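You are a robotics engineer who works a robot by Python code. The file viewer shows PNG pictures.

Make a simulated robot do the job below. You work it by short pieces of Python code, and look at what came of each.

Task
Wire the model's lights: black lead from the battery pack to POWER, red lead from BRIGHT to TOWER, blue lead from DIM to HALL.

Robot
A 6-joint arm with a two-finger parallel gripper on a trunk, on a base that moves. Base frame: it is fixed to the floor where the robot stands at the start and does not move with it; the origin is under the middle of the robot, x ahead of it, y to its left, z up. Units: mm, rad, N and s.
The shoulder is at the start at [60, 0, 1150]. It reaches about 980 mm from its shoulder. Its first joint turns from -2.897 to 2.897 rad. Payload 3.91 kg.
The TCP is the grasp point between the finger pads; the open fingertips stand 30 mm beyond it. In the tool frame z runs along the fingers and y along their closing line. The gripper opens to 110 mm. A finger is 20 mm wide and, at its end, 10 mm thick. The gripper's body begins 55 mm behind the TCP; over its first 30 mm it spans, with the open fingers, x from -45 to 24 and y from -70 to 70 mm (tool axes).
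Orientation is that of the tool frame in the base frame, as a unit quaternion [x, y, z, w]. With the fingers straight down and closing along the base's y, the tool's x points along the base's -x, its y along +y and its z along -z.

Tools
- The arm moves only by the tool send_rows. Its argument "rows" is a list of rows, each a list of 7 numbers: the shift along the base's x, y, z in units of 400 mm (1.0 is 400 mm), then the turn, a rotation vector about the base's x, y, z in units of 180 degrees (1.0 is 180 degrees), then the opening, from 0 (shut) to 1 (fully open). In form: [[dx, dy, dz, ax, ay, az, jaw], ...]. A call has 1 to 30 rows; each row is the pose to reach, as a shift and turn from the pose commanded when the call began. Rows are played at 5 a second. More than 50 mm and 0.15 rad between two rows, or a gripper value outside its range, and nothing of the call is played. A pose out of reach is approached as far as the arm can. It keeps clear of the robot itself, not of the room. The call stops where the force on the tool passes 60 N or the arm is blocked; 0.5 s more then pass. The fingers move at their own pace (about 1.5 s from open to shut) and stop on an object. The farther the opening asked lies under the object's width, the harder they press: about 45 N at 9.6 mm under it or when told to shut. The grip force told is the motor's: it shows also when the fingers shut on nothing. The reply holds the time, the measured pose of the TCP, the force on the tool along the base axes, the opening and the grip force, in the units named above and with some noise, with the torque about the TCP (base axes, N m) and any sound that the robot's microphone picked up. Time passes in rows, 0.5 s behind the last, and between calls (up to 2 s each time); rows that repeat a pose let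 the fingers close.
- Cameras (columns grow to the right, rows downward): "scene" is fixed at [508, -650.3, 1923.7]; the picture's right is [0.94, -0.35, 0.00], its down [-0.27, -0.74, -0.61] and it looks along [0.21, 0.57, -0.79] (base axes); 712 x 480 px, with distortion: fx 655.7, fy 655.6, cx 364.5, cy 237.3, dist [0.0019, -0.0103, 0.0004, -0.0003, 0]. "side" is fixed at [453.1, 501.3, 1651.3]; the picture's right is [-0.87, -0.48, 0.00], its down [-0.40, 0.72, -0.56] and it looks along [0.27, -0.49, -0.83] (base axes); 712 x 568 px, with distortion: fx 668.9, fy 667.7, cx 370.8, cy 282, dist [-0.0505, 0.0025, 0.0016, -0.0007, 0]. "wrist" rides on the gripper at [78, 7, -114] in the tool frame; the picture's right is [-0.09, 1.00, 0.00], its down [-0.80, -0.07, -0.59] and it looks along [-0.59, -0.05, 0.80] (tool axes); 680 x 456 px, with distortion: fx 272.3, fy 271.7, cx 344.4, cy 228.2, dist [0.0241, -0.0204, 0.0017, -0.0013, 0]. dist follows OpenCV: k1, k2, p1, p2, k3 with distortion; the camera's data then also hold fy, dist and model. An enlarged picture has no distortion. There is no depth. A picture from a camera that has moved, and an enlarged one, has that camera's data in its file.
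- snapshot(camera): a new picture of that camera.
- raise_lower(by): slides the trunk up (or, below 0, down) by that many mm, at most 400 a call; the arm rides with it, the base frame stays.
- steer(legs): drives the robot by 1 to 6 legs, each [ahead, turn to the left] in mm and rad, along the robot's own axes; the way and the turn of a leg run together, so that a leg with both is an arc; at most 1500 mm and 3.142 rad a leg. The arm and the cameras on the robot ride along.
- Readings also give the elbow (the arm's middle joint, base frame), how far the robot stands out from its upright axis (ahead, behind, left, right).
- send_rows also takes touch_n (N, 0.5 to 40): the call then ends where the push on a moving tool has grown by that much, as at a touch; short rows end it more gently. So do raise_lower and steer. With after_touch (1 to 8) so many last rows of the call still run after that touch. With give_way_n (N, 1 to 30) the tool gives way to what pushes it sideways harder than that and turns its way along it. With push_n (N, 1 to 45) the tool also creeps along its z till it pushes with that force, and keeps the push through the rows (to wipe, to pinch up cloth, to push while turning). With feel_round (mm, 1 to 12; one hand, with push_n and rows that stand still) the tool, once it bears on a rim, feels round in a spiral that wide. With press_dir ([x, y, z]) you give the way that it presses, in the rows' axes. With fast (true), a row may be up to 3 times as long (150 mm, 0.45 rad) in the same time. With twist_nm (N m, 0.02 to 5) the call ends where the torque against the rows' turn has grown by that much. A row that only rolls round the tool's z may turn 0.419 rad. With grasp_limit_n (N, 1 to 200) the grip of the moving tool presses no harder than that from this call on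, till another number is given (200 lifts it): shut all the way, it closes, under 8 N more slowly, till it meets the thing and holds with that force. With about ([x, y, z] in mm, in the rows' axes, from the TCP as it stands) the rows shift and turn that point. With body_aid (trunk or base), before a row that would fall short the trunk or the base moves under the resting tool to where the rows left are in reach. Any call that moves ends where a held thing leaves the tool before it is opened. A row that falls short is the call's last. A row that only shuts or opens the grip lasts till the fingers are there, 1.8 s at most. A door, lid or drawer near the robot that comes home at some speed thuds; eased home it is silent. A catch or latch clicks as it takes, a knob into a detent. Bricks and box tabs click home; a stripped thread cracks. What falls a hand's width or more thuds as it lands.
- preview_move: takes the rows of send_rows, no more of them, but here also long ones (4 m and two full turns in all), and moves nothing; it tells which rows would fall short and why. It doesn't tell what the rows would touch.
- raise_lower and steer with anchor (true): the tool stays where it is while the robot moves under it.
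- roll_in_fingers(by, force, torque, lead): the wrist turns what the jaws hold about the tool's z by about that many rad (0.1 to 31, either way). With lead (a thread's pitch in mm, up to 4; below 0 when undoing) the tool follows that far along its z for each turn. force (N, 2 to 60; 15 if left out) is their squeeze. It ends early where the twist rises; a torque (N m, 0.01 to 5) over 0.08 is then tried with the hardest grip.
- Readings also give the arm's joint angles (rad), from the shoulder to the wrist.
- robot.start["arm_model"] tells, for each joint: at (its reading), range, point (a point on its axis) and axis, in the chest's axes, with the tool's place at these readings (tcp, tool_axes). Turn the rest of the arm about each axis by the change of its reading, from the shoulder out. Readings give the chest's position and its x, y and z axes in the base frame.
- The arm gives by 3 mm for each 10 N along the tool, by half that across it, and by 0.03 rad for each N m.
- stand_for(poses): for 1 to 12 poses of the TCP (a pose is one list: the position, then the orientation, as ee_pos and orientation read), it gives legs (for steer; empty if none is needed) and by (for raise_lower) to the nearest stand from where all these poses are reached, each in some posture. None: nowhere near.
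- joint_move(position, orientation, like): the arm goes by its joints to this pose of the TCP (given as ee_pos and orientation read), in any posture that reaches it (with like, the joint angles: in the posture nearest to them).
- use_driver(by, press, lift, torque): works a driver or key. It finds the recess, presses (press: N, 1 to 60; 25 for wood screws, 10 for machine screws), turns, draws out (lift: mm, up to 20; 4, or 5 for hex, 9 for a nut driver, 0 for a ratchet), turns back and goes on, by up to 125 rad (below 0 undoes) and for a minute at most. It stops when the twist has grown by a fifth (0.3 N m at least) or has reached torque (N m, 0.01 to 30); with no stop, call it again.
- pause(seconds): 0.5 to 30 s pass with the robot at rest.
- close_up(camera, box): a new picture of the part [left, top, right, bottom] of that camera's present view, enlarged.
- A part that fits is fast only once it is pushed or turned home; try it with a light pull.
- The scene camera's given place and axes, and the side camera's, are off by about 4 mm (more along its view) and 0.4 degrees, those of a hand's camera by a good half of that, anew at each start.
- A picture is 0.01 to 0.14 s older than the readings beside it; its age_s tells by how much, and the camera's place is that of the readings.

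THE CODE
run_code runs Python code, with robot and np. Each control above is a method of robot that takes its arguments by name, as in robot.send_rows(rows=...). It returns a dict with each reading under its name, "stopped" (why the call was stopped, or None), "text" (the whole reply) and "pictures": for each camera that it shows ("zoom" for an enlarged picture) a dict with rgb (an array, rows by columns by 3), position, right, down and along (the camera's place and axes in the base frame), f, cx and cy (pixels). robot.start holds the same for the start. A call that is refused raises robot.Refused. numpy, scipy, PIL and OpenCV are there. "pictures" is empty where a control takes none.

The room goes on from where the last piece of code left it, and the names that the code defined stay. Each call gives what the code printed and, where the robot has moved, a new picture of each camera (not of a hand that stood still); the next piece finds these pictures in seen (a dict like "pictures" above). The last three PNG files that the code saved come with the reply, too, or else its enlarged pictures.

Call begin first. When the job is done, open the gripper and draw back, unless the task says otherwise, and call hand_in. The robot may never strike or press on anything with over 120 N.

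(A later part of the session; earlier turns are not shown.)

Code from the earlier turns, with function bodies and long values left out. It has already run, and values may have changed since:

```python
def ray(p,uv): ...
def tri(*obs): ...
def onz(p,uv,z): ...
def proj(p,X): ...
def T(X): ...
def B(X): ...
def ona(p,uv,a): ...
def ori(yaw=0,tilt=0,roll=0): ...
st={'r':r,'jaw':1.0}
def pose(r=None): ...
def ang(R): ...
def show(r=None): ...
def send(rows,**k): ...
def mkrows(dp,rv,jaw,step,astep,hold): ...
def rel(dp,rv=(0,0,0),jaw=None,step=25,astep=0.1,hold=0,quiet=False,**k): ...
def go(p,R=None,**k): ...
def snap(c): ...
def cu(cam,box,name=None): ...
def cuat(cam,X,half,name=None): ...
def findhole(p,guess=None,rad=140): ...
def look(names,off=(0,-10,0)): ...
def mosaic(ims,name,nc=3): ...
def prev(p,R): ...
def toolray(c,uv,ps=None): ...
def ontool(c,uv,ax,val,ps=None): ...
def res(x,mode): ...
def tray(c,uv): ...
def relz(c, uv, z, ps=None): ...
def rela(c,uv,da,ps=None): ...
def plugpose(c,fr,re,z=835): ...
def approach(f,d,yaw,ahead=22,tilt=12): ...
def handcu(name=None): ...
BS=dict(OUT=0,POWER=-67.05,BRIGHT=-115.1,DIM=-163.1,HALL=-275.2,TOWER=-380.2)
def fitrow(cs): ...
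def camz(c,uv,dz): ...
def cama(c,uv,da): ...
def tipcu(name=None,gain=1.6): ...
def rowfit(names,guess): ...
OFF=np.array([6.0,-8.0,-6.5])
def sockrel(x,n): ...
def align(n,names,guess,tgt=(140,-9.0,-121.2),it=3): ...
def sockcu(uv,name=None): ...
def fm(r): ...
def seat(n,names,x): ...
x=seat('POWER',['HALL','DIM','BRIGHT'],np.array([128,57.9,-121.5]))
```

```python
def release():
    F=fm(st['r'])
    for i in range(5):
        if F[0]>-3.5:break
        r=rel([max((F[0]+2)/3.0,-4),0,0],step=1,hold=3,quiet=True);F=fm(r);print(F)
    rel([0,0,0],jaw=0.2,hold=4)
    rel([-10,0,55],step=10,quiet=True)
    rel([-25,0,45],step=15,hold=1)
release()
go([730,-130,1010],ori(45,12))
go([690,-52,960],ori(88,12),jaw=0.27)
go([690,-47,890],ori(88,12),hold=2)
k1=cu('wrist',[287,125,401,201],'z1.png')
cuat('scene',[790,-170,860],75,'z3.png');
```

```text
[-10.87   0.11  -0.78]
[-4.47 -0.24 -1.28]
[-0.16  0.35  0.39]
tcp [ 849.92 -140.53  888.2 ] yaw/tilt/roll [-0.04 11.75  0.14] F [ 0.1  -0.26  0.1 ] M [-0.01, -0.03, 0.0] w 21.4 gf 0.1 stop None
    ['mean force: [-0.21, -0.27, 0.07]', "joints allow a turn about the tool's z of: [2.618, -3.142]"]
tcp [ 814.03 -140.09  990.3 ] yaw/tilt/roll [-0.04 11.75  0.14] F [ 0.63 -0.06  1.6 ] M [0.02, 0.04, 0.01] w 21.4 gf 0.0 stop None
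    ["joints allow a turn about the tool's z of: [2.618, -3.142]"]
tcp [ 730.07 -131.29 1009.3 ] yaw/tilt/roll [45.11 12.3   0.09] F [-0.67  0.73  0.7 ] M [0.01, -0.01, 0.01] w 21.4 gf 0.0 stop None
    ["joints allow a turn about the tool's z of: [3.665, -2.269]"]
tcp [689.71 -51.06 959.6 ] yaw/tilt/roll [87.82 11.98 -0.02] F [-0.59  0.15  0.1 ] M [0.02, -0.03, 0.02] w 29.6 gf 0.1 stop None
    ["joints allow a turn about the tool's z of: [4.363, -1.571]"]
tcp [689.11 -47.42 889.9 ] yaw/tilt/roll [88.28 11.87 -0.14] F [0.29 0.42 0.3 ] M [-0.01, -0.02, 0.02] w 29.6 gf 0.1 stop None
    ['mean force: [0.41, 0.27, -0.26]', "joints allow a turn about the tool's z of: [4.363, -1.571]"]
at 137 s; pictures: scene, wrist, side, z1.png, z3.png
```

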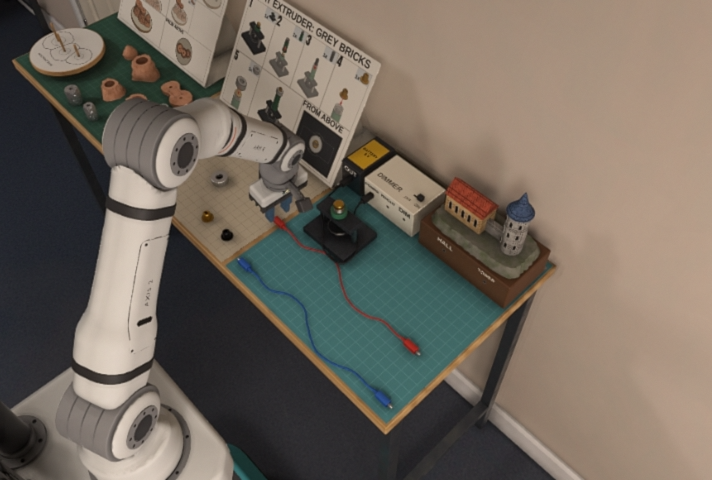

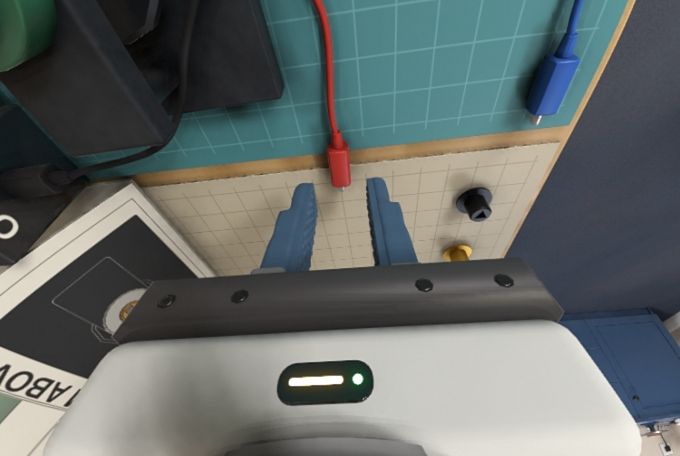

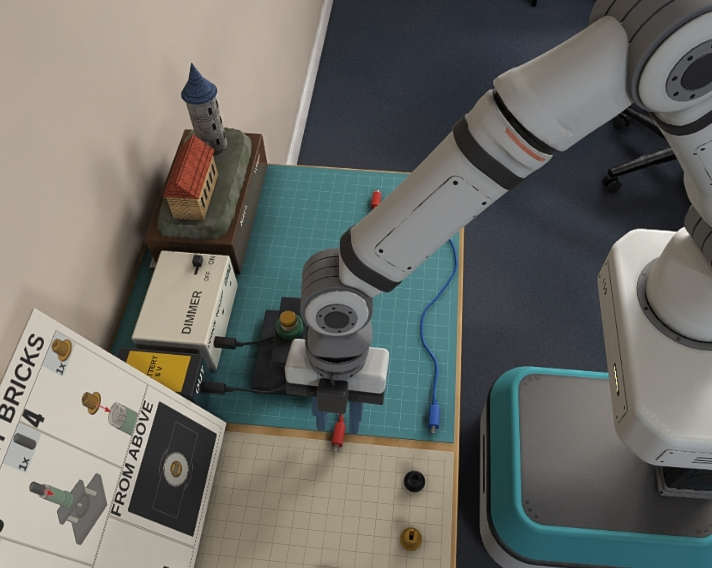

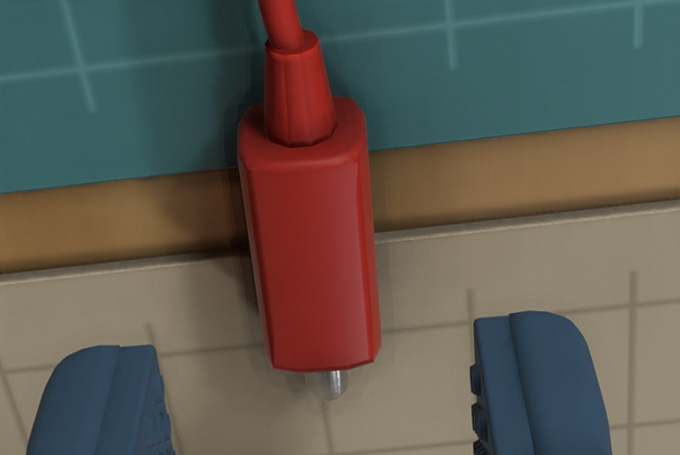

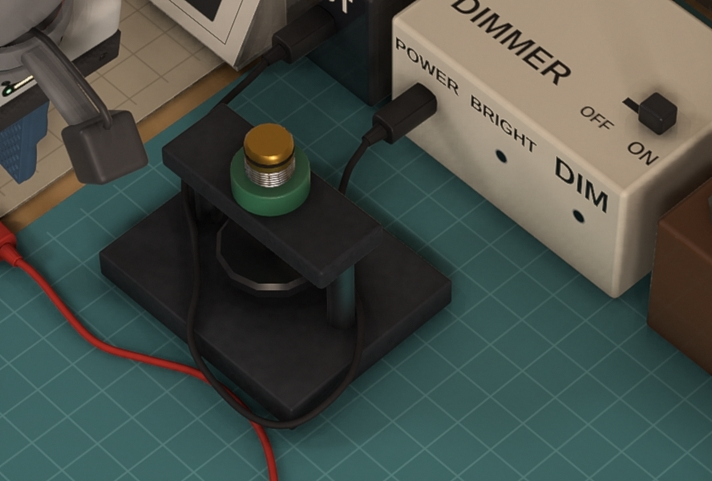

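```python
f,d,yaw=plugpose(k1,(323,368),(302,168))
approach(f,d,yaw)
k2=handcu('z1.png')
rel([0,0,0],jaw=0.0,hold=3,grasp_limit_n=50)
k3=handcu('z2.png')
rel([0,0,8],step=4,quiet=True)
go([640,-45,866],ori(88,12),step=8)
cuat('scene',[690,-200,840],110,'z3.png');
```

```text
front [  1.56  22.81 -54.9 ] rear [  0.36  -4.42 -54.9 ] len 27.252811692112044 yaw 87.46677258063228
tcp [691.44 -46.57 864.3 ] yaw/tilt/roll [87.26 11.91  0.13] F [-0.06  0.35 -0.4 ] M [-0.01, -0.01, -0.01] w 29.6 gf 0.1 stop None
    ["joints allow a turn about the tool's z of: [4.363, -1.571]"]
tcp [691.49 -47.47 853.6 ] yaw/tilt/roll [87.25 11.98  0.04] F [-1.08  0.03  1.1 ] M [0.01, -0.02, 0.02] w 29.7 gf 0.0 stop stopped in row 7: the force on the tool changed by as much as was asked; the commanded pose now lies on the row's line, as far along as the tool got
    ["joints allow a turn about the tool's z of: [4.363, -1.571]", "stopped in row 7: the force on the tool changed by as much as was asked; the commanded pose now lies on the row's line, as far along as the tool got"]
tcp [689.16 -46.56 854.4 ] yaw/tilt/roll [87.25 11.98  0.04] F [-0.05  0.13  0.4 ] M [-0.02, 0.01, 0.02] w 29.6 gf 0.0 stop None
    ["joints allow a turn about the tool's z of: [4.363, -1.571]"]
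tcp [690.8  -47.06 854.6 ] yaw/tilt/roll [87.25 11.98  0.04] F [-0.63 -0.71  0.2 ] M [0.02, 0.01, -0.02] w 12.7 gf 44.7 stop None
    ['mean force: [-0.23, 0.03, -0.06]', "joints allow a turn about the tool's z of: [4.363, -1.571]"]
tcp [639.9  -46.74 864.4 ] yaw/tilt/roll [87.72 11.87 -0.08] F [-0.   -0.76  0.3 ] M [-0.01, 0.0, 0.03] w 12.7 gf 45.2 stop None
    ["joints allow a turn about the tool's z of: [4.363, -1.571]"]
at 145 s; pictures: scene, wrist, side, z1.png, z2.png, z3.png
```

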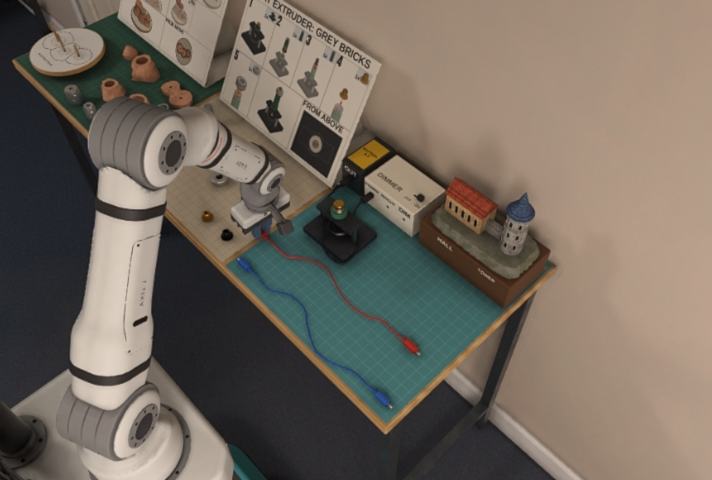

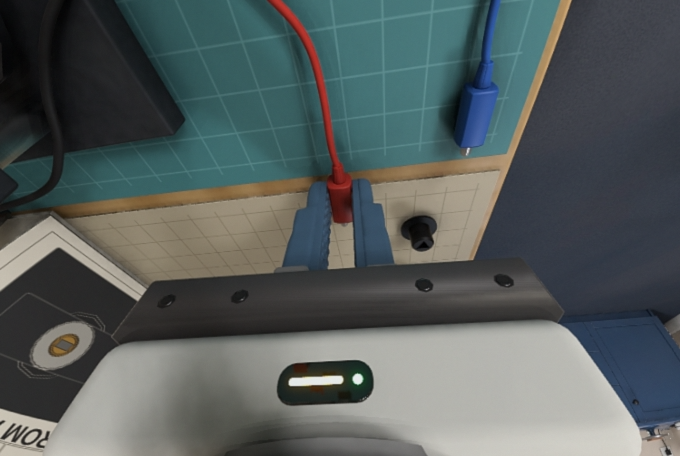

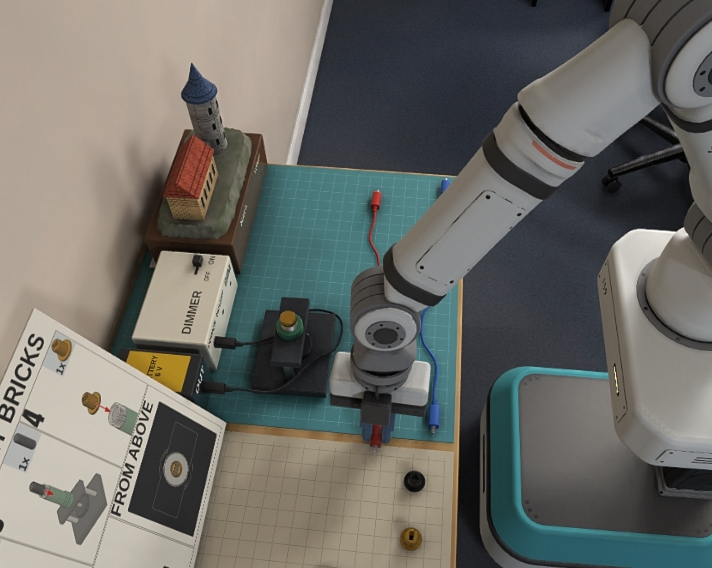

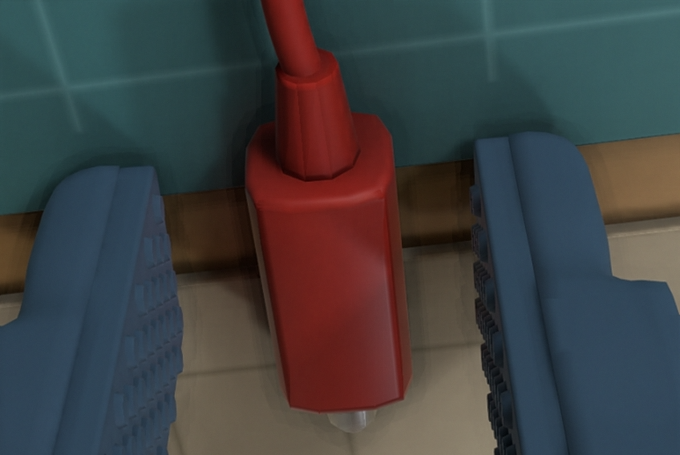

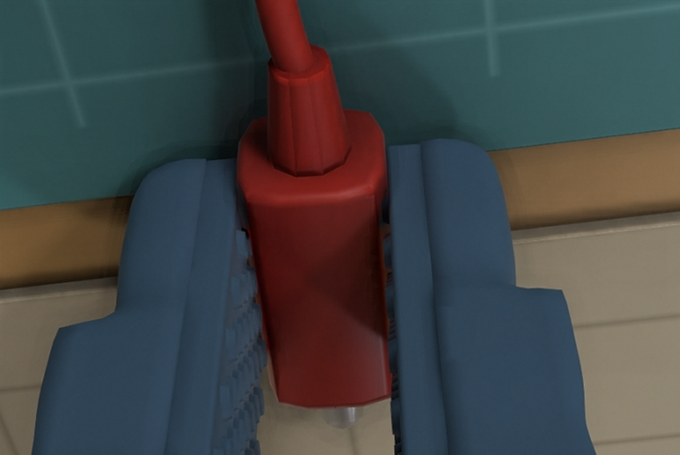

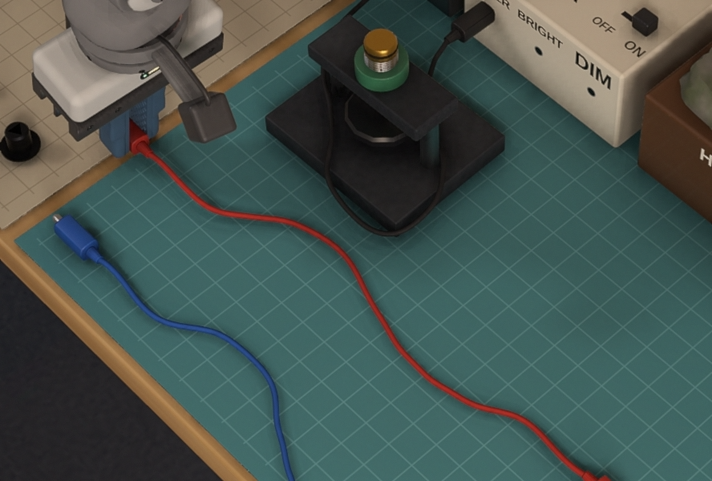

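```python
go([640,-60,950],ori(85,12),step=15)
go([675,-170,1020],ori(60,12),step=15)
go([760,-255,1010],ori(20,12),step=15)
cuat('scene',[720,-300,870],130,'z1.png')
go([815,-262,960],ori(0,12),step=15)
go([822,-255,897],ori(0,12),step=12,hold=1)
k4=handcu('z2.png')
cuat('side',[740,-250,850],130,'z3.png');
```

```text
tcp [641.99 -59.75 951.6 ] yaw/tilt/roll [85.5  12.03  0.13] F [0.5  0.65 1.1 ] M [0.03, -0.0, -0.03] w 12.7 gf 44.8 stop None
    ["joints allow a turn about the tool's z of: [4.189, -1.571]"]
tcp [ 673.74 -169.83 1020.5 ] yaw/tilt/roll [60.   12.11  0.12] F [-0.12 -0.28  0.5 ] M [0.0, 0.03, 0.01] w 12.7 gf 45.3 stop None
    ["joints allow a turn about the tool's z of: [4.014, -1.92]"]
tcp [ 760.2 -254.4 1008. ] yaw/tilt/roll [19.68 12.31 -0.42] F [-0.49 -0.12 -0.7 ] M [0.0, -0.04, 0.01] w 12.7 gf 45.2 stop None
    ["joints allow a turn about the tool's z of: [3.316, -2.618]"]
tcp [ 813.92 -263.25  962.4 ] yaw/tilt/roll [ 0.54 11.64  0.1 ] F [ 0.75 -0.54  0.2 ] M [0.01, 0.01, -0.02] w 12.7 gf 45.2 stop None
    ["joints allow a turn about the tool's z of: [2.967, -2.967]"]
tcp [ 823.54 -253.91  896.1 ] yaw/tilt/roll [-0.38 11.98  0.13] F [0.43 0.25 0.7 ] M [0.0, -0.02, 0.0] w 12.7 gf 45.1 stop None
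    ["joints allow a turn about the tool's z of: [2.967, -2.967]"]
at 154 s; pictures: scene, wrist, side, z1.png, z2.png, z3.png
```

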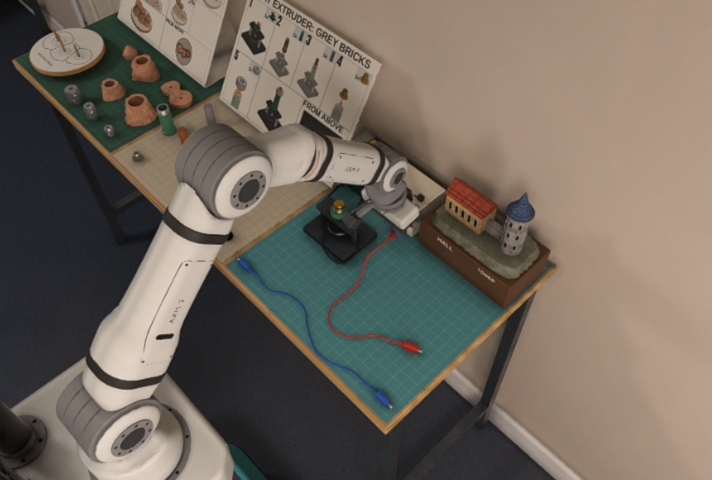

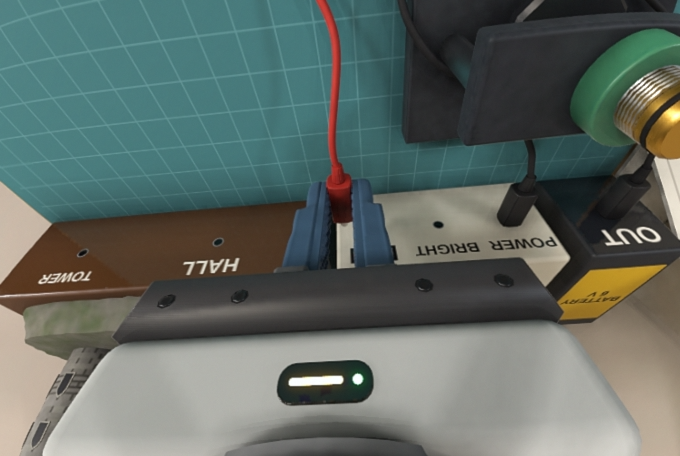

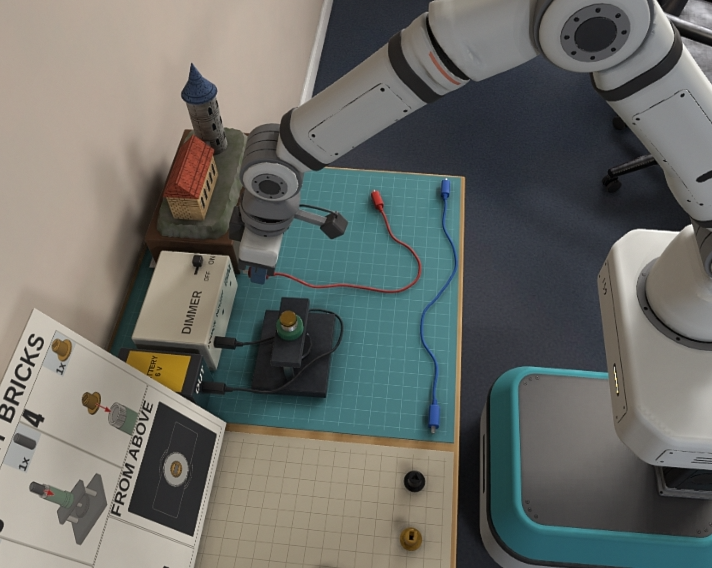

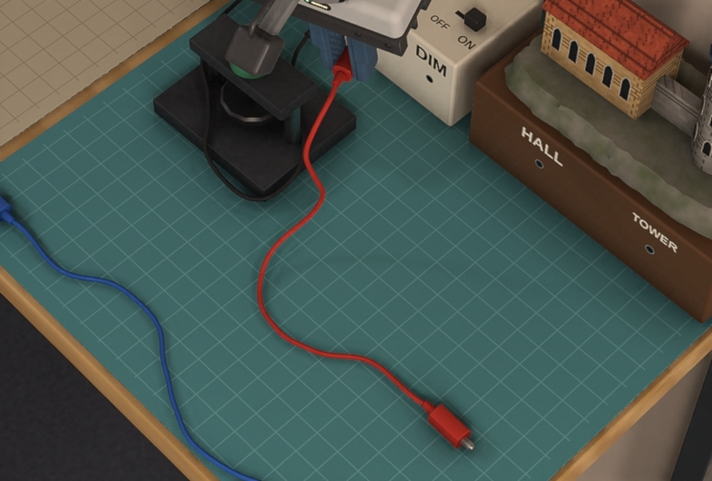

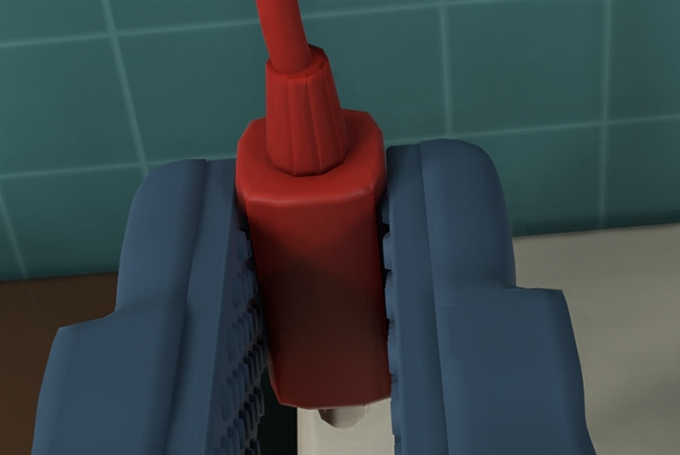

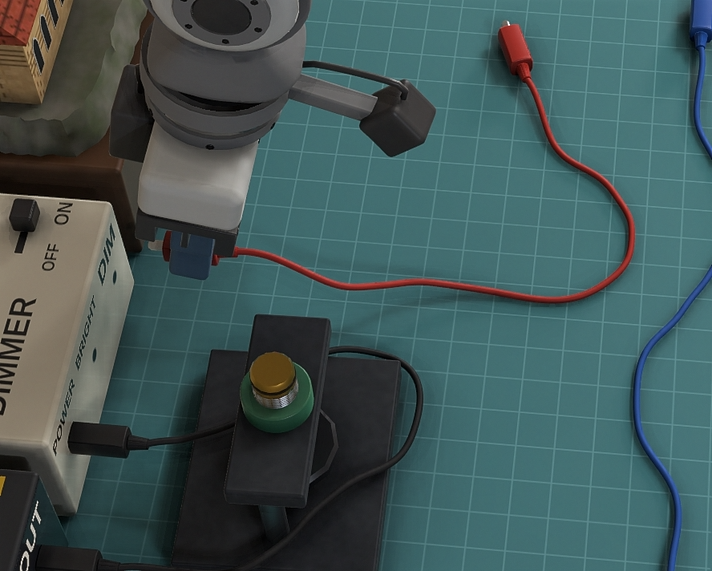

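```python
go([826,-189,890],ori(0,12),step=8,touch_n=5,hold=1)
x=align('BRIGHT',['HALL','DIM','BRIGHT'],[144,106,-122.5])
c=tipcu('z1.png',1.0)
cuat('side',[790,-190,860],70,'z3.png');
```

```text
tcp [ 826.48 -190.21  890.1 ] yaw/tilt/roll [ 0.1  12.12  0.17] F [-0.22  0.75 -0.6 ] M [-0.02, 0.03, 0.01] w 12.7 gf 45.0 stop None
    ["joints allow a turn about the tool's z of: [2.793, -3.142]"]
fit [ 145.54  106.84 -122.68] [-1.05 -1.79] res 0.03586477947715152
cam [ 726.91 -184.22  984.2 ] OUT at [872.45 -77.38 861.52]
BRIGHT rel [ 145.66   -8.26 -122.48] err [ 5.66  0.74 -1.28] tilt [ 0.1  12.12  0.17]
fit [ 139.75  105.1  -121.25] [-1.54 -2.71] res 0.05416909044576906
cam [ 730.82 -182.76  982.4 ] OUT at [870.57 -77.66 861.15]
BRIGHT rel [ 139.92  -10.   -120.94] err [-0.08 -1.    0.26] tilt [ 0.07 12.11  0.17]
fit [ 139.6   106.59 -121.64] [-1.35 -1.99] res 0.03979759922619246
cam [ 731.61 -184.95  983.6 ] OUT at [871.21 -78.36 861.96]
BRIGHT rel [ 139.76   -8.51 -121.41] err [-0.24  0.49 -0.21] tilt [ 0.07 12.11  0.17]
fit [ 140.21  106.05 -121.38] [-2.15 -2.11] res 0.04302075255330509
cam [ 731.71 -182.71  984.6 ] OUT at [871.93 -76.66 863.22]
BRIGHT rel [ 140.46   -9.05 -121.14] err [ 0.46 -0.05  0.06] tilt [ 0.07 12.11  0.17]
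at 160 s; pictures: scene, wrist, side, z1.png, z3.png
```

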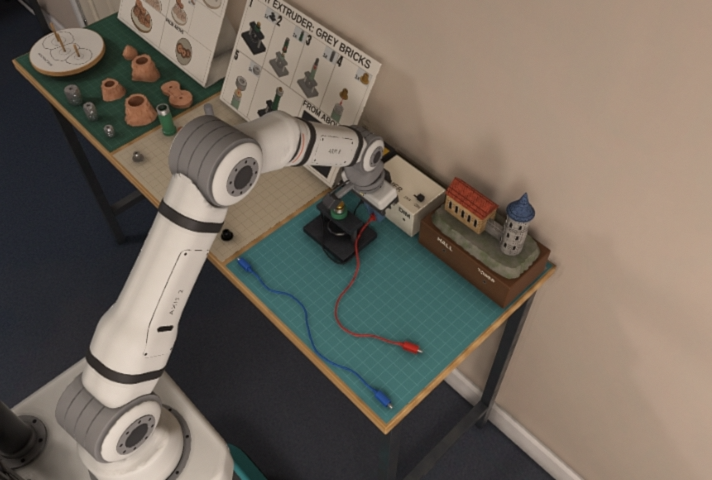

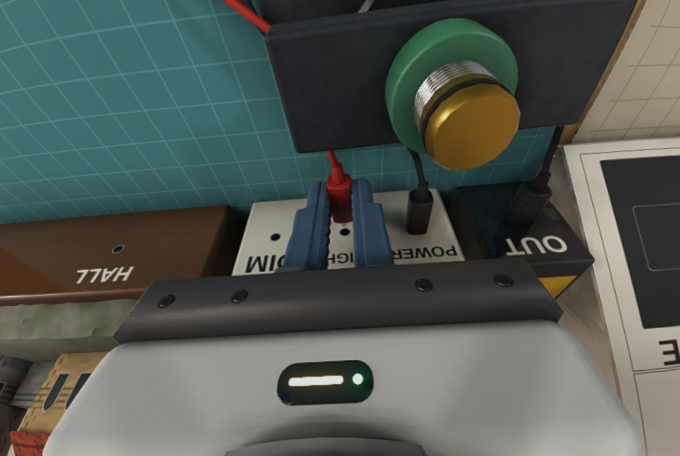

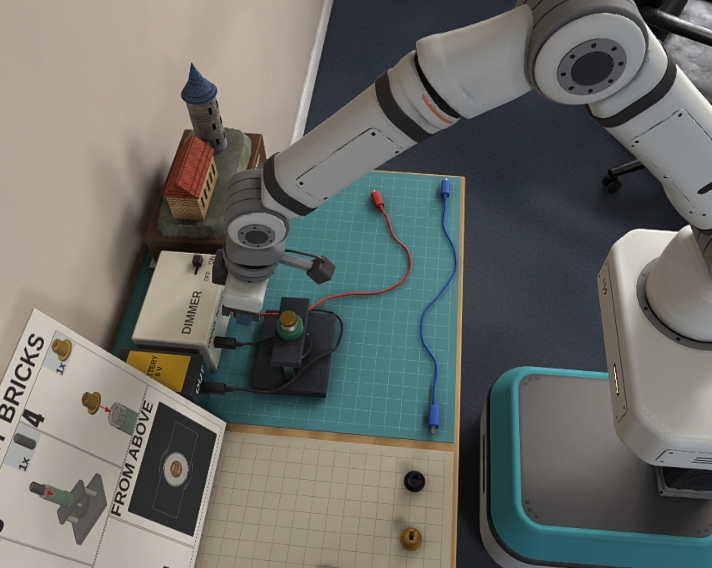

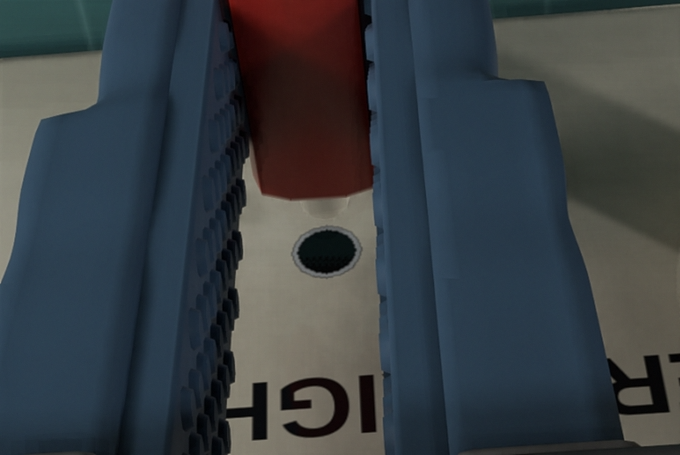

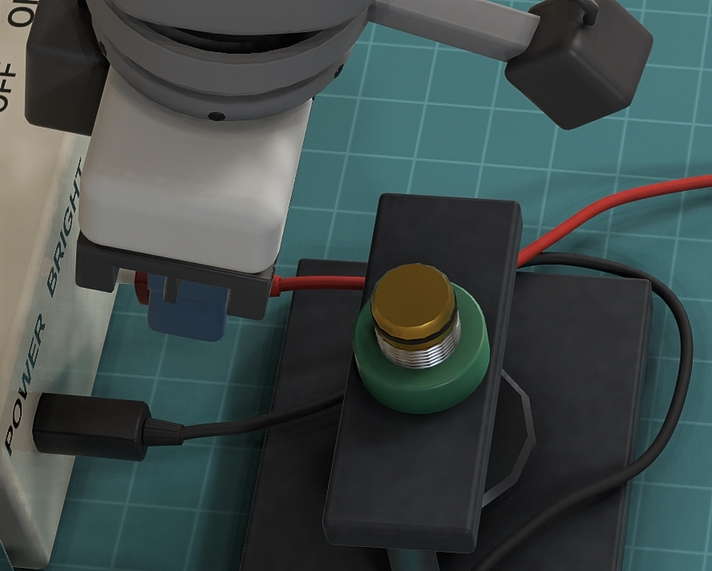

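```python
rel([14,0.2,0],step=1.2,touch_n=4)
x=seat('BRIGHT',['HALL','DIM'],np.array([129,106,-121.3]))
c=tipcu('z1.png',1.0)
```

```text
tcp [ 841.   -188.66  889.2 ] yaw/tilt/roll [ 0.07 12.11  0.17] F [-1.68 -0.36 -0.8 ] M [0.01, 0.02, 0.01] w 12.6 gf 44.7 stop stopped in row 12: the force on the tool changed by as much as was asked; the commanded pose now lies on the row's line, as far along as the tool got
    ["joints allow a turn about the tool's z of: [2.793, -3.142]", "stopped in row 12: the force on the tool changed by as much as was asked; the commanded pose now lies on the row's line, as far along as the tool got"]
fit [ 129.5   106.36 -120.95] [-1.16 -1.24] res 0.02479495883651548
cam [ 741.63 -184.73  984.4 ] OUT at [871.13 -78.37 863.45]
before [ 129.64   -8.74 -120.81]
tcp [ 847.03 -189.33  888.4 ] yaw/tilt/roll [-0.05 11.62  0.05] F [-9.89 -2.68  0.7 ] M [-0.08, 0.24, -0.05] w 12.6 gf 45.5 stop None
    ['mean force: [-7.34, -5.61, 0.26]', "joints allow a turn about the tool's z of: [2.793, -3.142]", 'heard: snap']
fit [ 121.02  106.11 -122.46] [-1.72 -1.71] res 0.03445708500989938
cam [ 748.92 -184.52  984.9 ] OUT at [869.94 -78.41 862.44]
F [-11.41  -0.46   0.69] [ 121.22   -8.99 -122.26] []
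fit [ 121.06  106.13 -122.41] [-1.55 -1.54] res 0.03101430495786581
cam [ 748.92 -184.52  984.9 ] OUT at [869.98 -78.39 862.49]
F [-11.81  -0.23   0.57] [ 121.24   -8.97 -122.23] []
fit [ 120.65  106.02 -122.75] [-1.63 -1.61] res 0.03267405480850532
cam [ 750.14 -183.96  984.5 ] OUT at [870.79 -77.93 861.75]
F [-14.81  -0.71  -1.01] [ 120.83   -9.08 -122.56] []
fit [ 120.6   106.32 -123.59] [-1.91 -1.87] res 0.038225502685023297
cam [ 750.35 -183.72  984.4 ] OUT at [870.96 -77.4  860.81]
F [-18.15  -0.64  -0.86] [ 120.82   -8.78 -123.38] []
at 170 s; pictures: scene, wrist, side, z1.png
```

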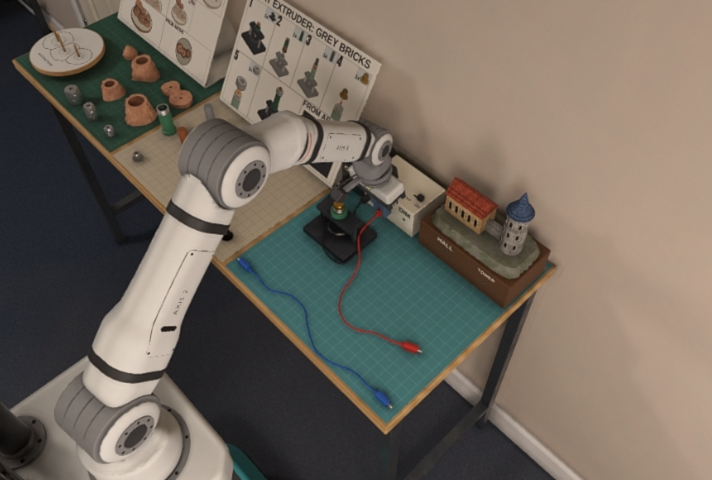

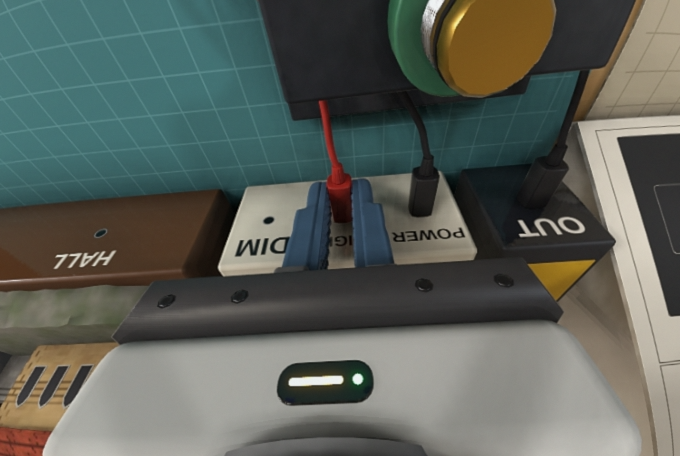

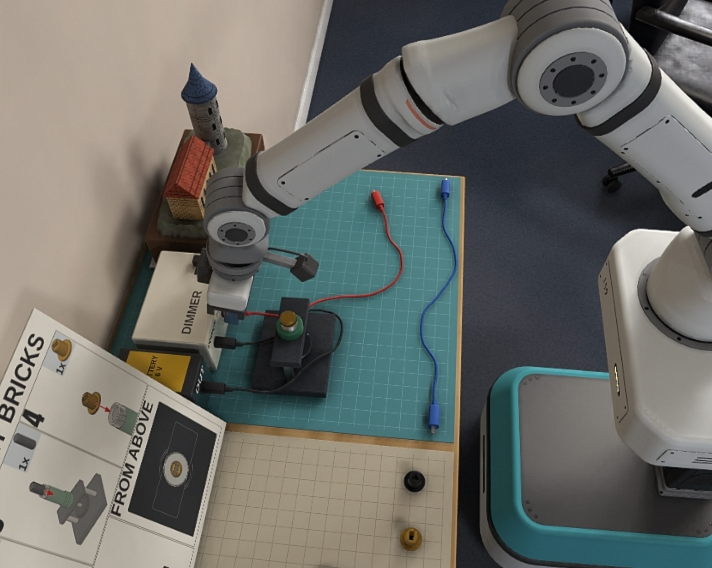

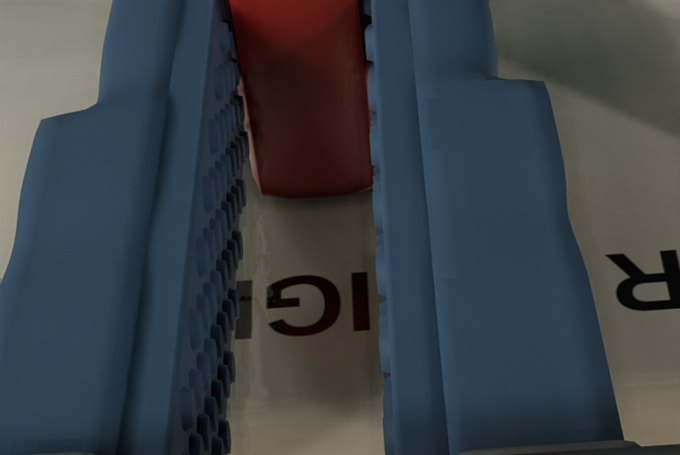

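```python
release()
sc=seen['scene'];sd=seen['side']
t=T(onz(sd,(374,189),835.5))+OFF;b=T(onz(sd,(383,211),835.5))+OFF;print(t,b)
t2=T(onz(sc,(423,351),835.5))+OFF;b2=T(onz(sc,(399,344),835.5))+OFF;print(t2,b2)
d=(t-b)+(t2-b2);yaw=np.degrees(np.arctan2(d[1],d[0]));d/=np.linalg.norm(d);print(yaw)
tc=(t+t2)/2-32*d
go([730,-330,1000],ori(-35,12))
go([tc[0],tc[1],950],ori(yaw,12),jaw=0.28)
go([tc[0],tc[1],888],ori(yaw,12),hold=2)
k1=cu('wrist',[287,125,401,201],'z1.png')
```

```text
[-9.93 -2.1   0.68]
[-2.64 -1.85 -0.16]
tcp [ 850.89 -188.49  888.  ] yaw/tilt/roll [-0.06 11.95 -0.02] F [ 0.57  0.3  -0.4 ] M [-0.01, 0.01, 0.0] w 21.7 gf 0.1 stop None
    ['mean force: [-0.23, -0.65, 0.29]', "joints allow a turn about the tool's z of: [2.793, -3.142]"]
tcp [ 813.71 -188.47  988.2 ] yaw/tilt/roll [-0.05 11.98  0.09] F [-0.4   0.83 -0.1 ] M [0.02, -0.01, 0.01] w 21.7 gf 0.1 stop None
    ["joints allow a turn about the tool's z of: [2.793, -3.142]"]
[ 687.12 -467.65  829.  ] [ 668.46 -422.08  829.  ]
[ 690.65 -465.4   829.  ] [ 669.03 -424.46  829.  ]
-65.03333030181224
tcp [ 729.64 -329.99 1000.  ] yaw/tilt/roll [-34.69  12.    -0.09] F [ 0.59 -0.15  0.2 ] M [0.02, -0.03, -0.01] w 21.7 gf 0.0 stop None
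    ["joints allow a turn about the tool's z of: [2.269, -3.665]"]
tcp [ 676.73 -436.42  949.9 ] yaw/tilt/roll [-65.32  12.17  -0.02] F [-1.26  0.11 -0.5 ] M [0.01, -0.01, 0.05] w 30.7 gf 0.0 stop None
    ["joints allow a turn about the tool's z of: [1.92, -4.014]"]
tcp [ 674.86 -437.46  886.7 ] yaw/tilt/roll [-64.96  12.17  -0.06] F [ 0.63 -0.06 -0.3 ] M [-0.04, -0.0, -0.01] w 30.7 gf 0.0 stop None
    ['mean force: [-0.29, -0.13, -0.38]', "joints allow a turn about the tool's z of: [1.745, -4.014]"]
at 182 s; pictures: scene, wrist, side, z1.png
```

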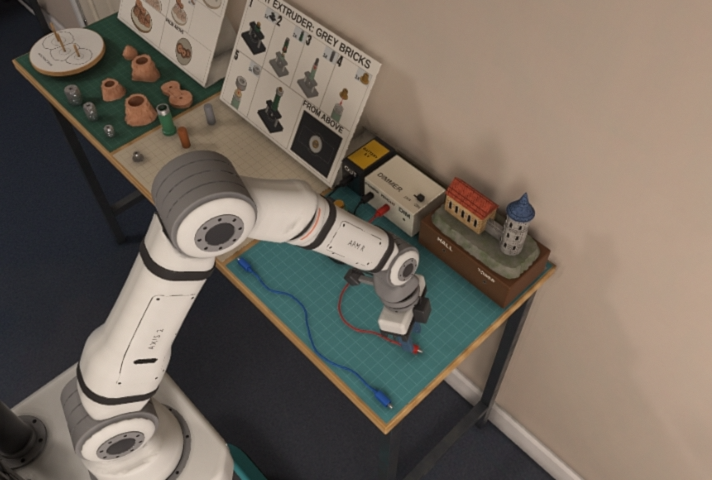

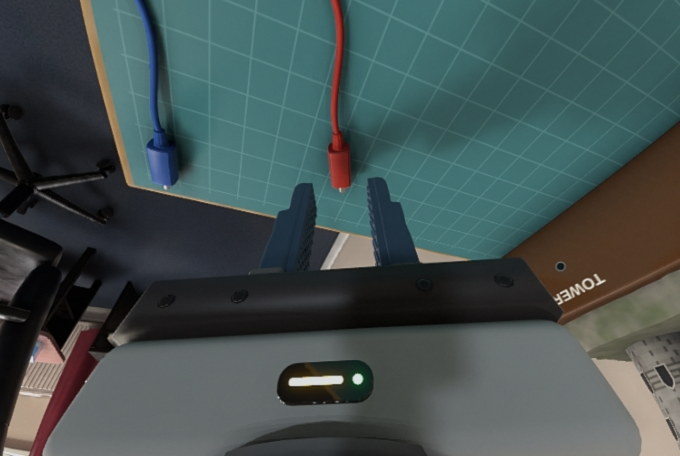

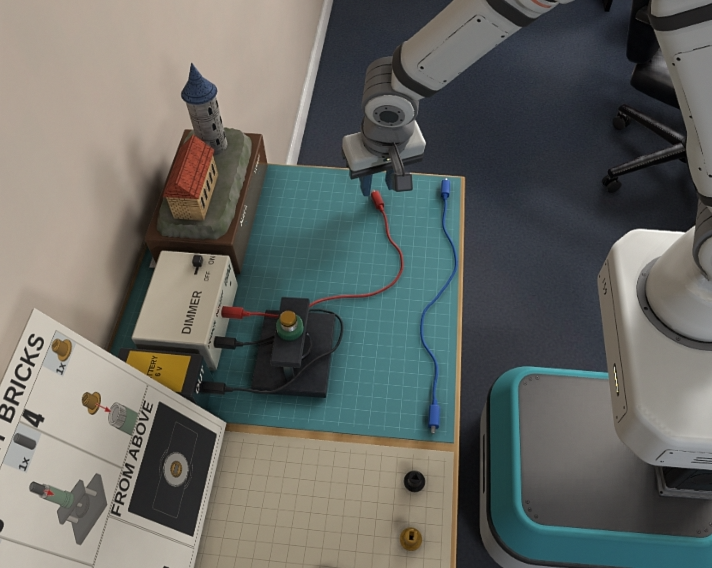

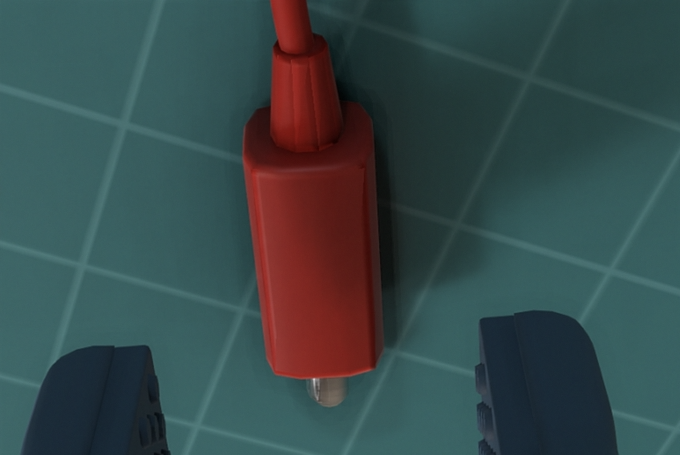

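```python
f,d,yaw=plugpose(k1,(325,375),(309,172))
approach(f,d,yaw)
k2=handcu('z1.png')
rel([0,0,0],jaw=0.0,hold=3,grasp_limit_n=50)
rel([0,0,42],step=10)
go([760,-450,895],ori(-10,12),step=12)
go([820,-454,890],ori(0,12),step=10,hold=1,touch_n=5)
k4=handcu('z2.png')
cuat('side',[780,-350,850],130,'z3.png');
```

```text
front [  8.73 -19.78 -51.7 ] rear [ -1.98   5.35 -51.7 ] len 27.316114957489923 yaw -66.91665424415709
tcp [ 674.62 -438.01  868.7 ] yaw/tilt/roll [-66.82  12.01  -0.05] F [0.44 1.01 0.  ] M [0.0, 0.01, 0.0] w 30.7 gf 0.2 stop None
    ["joints allow a turn about the tool's z of: [1.745, -4.189]"]
tcp [ 675.79 -437.32  853.2 ] yaw/tilt/roll [-66.67  12.    -0.07] F [1.02 0.1  1.6 ] M [0.02, 0.0, 0.0] w 30.7 gf 0.1 stop stopped in row 8: the force on the tool changed by as much as was asked; the commanded pose now lies on the row's line, as far along as the tool got
    ["joints allow a turn about the tool's z of: [1.745, -4.189]", "stopped in row 8: the force on the tool changed by as much as was asked; the commanded pose now lies on the row's line, as far along as the tool got"]
tcp [ 674.24 -440.13  854.1 ] yaw/tilt/roll [-66.67  12.    -0.07] F [-0.21  0.53 -0.2 ] M [0.01, -0.0, 0.02] w 30.7 gf 0.1 stop None
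    ["joints allow a turn about the tool's z of: [1.745, -4.189]"]
tcp [ 674.88 -439.65  855.1 ] yaw/tilt/roll [-67.18  12.    -0.01] F [0.89 1.03 1.3 ] M [0.02, 0.0, 0.04] w 12.6 gf 44.7 stop None
    ['mean force: [-0.12, -0.07, -0.1]', "joints allow a turn about the tool's z of: [1.745, -4.189]"]
tcp [ 675.2  -437.17  895.8 ] yaw/tilt/roll [-67.18  12.    -0.01] F [-0.61 -0.39  0.1 ] M [0.04, 0.02, -0.02] w 12.6 gf 44.8 stop None
    ["joints allow a turn about the tool's z of: [1.745, -4.189]"]
tcp [ 758.97 -451.66  895.9 ] yaw/tilt/roll [-9.96 11.93  0.2 ] F [ 0.69 -0.41 -0.4 ] M [-0.01, 0.0, -0.03] w 12.6 gf 44.4 stop None
    ["joints allow a turn about the tool's z of: [3.142, -2.793]"]
tcp [ 821.06 -454.55  888.6 ] yaw/tilt/roll [-0.07 11.71 -0.08] F [-0.49 -0.88  0.1 ] M [0.01, 0.01, -0.02] w 12.6 gf 45.5 stop None
    ["joints allow a turn about the tool's z of: [3.316, -2.618]"]
at 194 s; pictures: scene, wrist, side, z1.png, z2.png, z3.png
```

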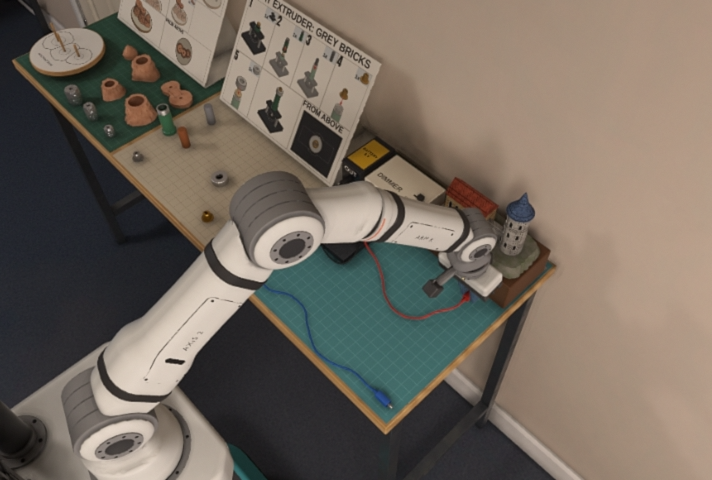

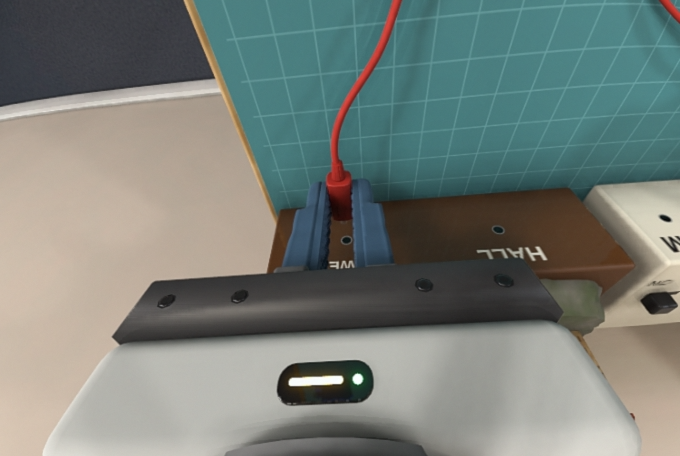

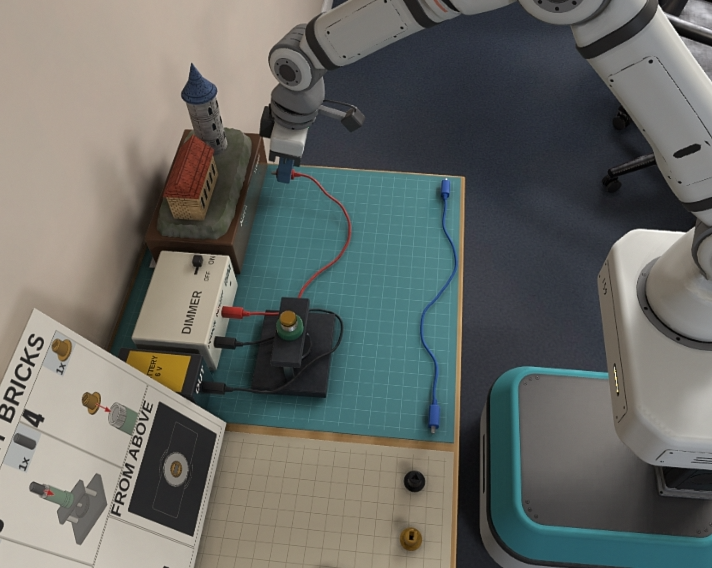

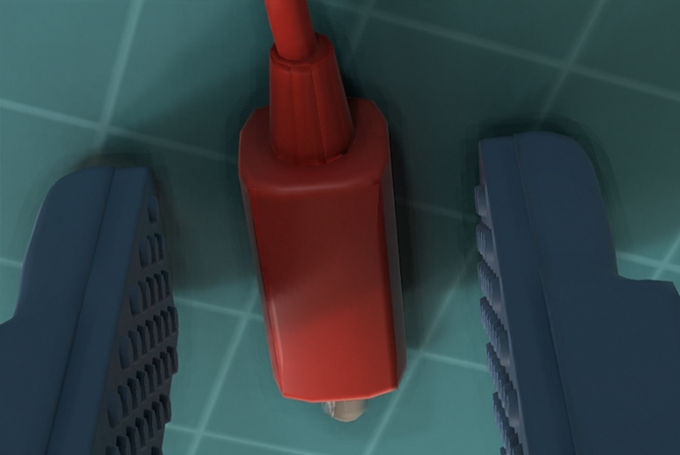

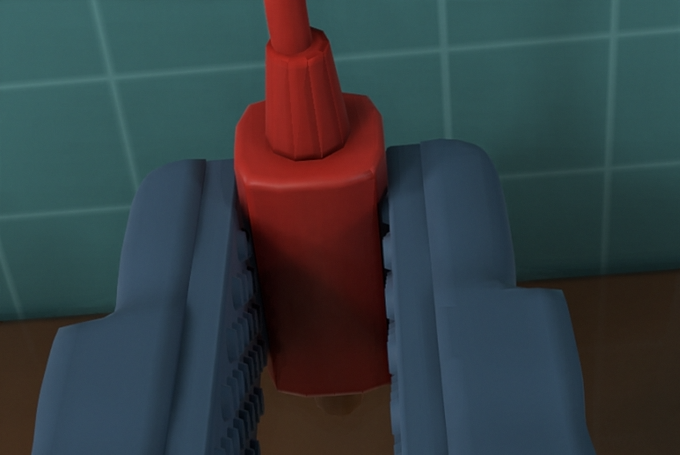

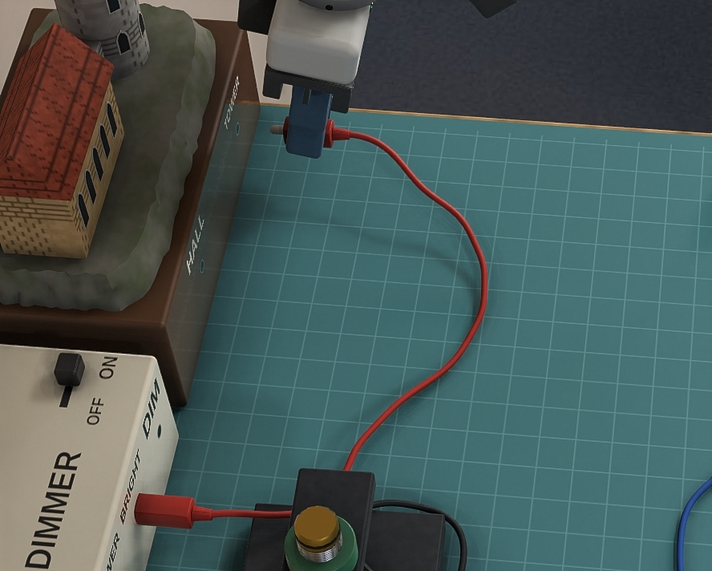

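```python
x=align('TOWER',['TOWER','HALL'],[150,372,-121])
c=tipcu('z1.png',1.5)
cuat('side',[860,-448,869],60,'z3.png');
```

```text
fit [ 149.09  370.61 -124.13] [-1.89 -2.3 ] res 0.04597528661801354
cam [ 722.33 -448.39  985.3 ] OUT at [871.42 -77.78 861.17]
TOWER rel [ 149.81   -9.59 -123.26] err [ 9.81 -0.59 -2.06] tilt [-0.07 11.71 -0.08]
fit [ 141.31  371.57 -121.25] [-1.03 -1.21] res 0.024238103665349696
cam [ 730.26 -449.22  983.5 ] OUT at [871.57 -77.65 862.25]
TOWER rel [ 141.71   -8.63 -120.79] err [1.71 0.37 0.41] tilt [-0.07 11.71 -0.08]
at 195 s; pictures: scene, wrist, side, z1.png, z3.png
```

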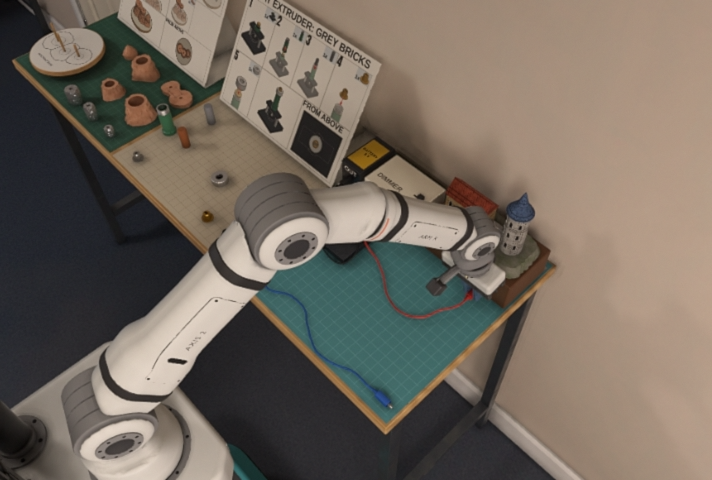

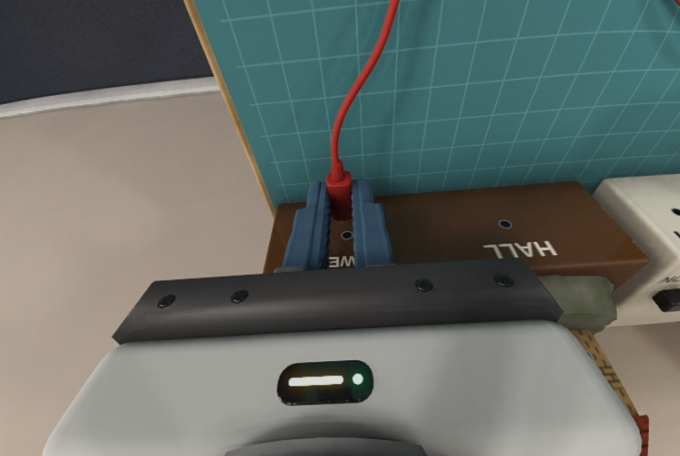

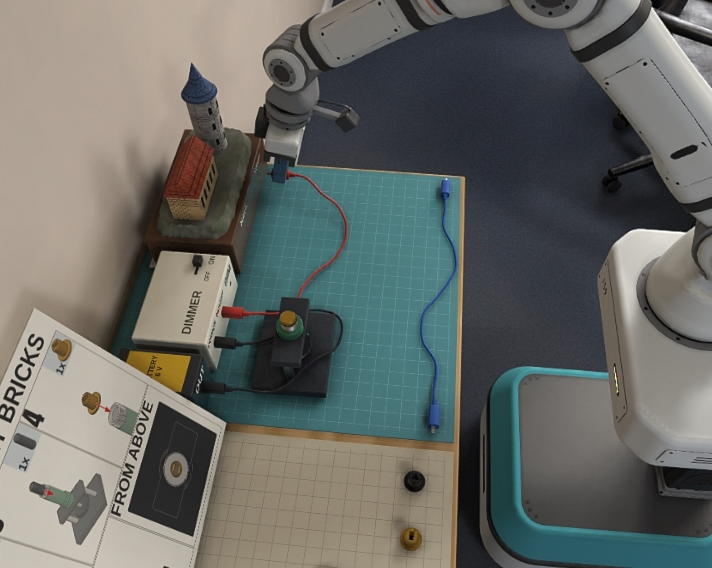

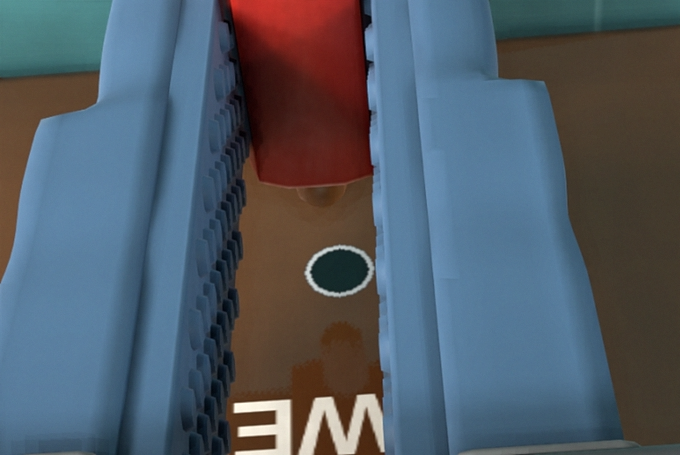

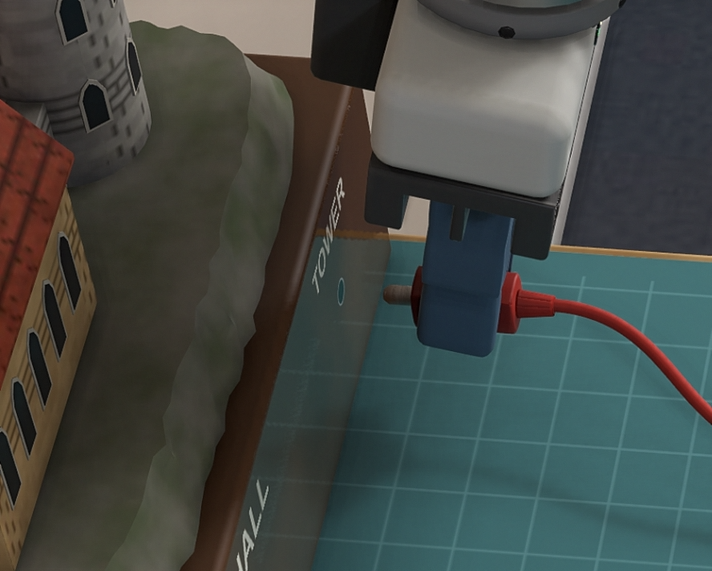

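```python
rel([0,0.3,0.3],hold=1,quiet=True)
p0=pose()[0]
rel([17,0,0],step=1.2,touch_n=4)
print(pose()[0]-p0)
c=tipcu('z1.png',1.5)
cuat('side',[860,-448,869],60,'z3.png');
```

```text
tcp [ 842.23 -454.27  888.8 ] yaw/tilt/roll [-0.07 11.71 -0.08] F [-0.57 -0.3   2.  ] M [0.01, -0.0, 0.0] w 12.6 gf 45.1 stop stopped in row 11: the force on the tool changed by as much as was asked; the commanded pose now lies on the row's line, as far along as the tool got
    ["joints allow a turn about the tool's z of: [3.316, -2.618]", "stopped in row 11: the force on the tool changed by as much as was asked; the commanded pose now lies on the row's line, as far along as the tool got"]
[11.79 -0.22  0.2 ]
at 199 s; pictures: scene, wrist, side, z1.png, z3.png
```

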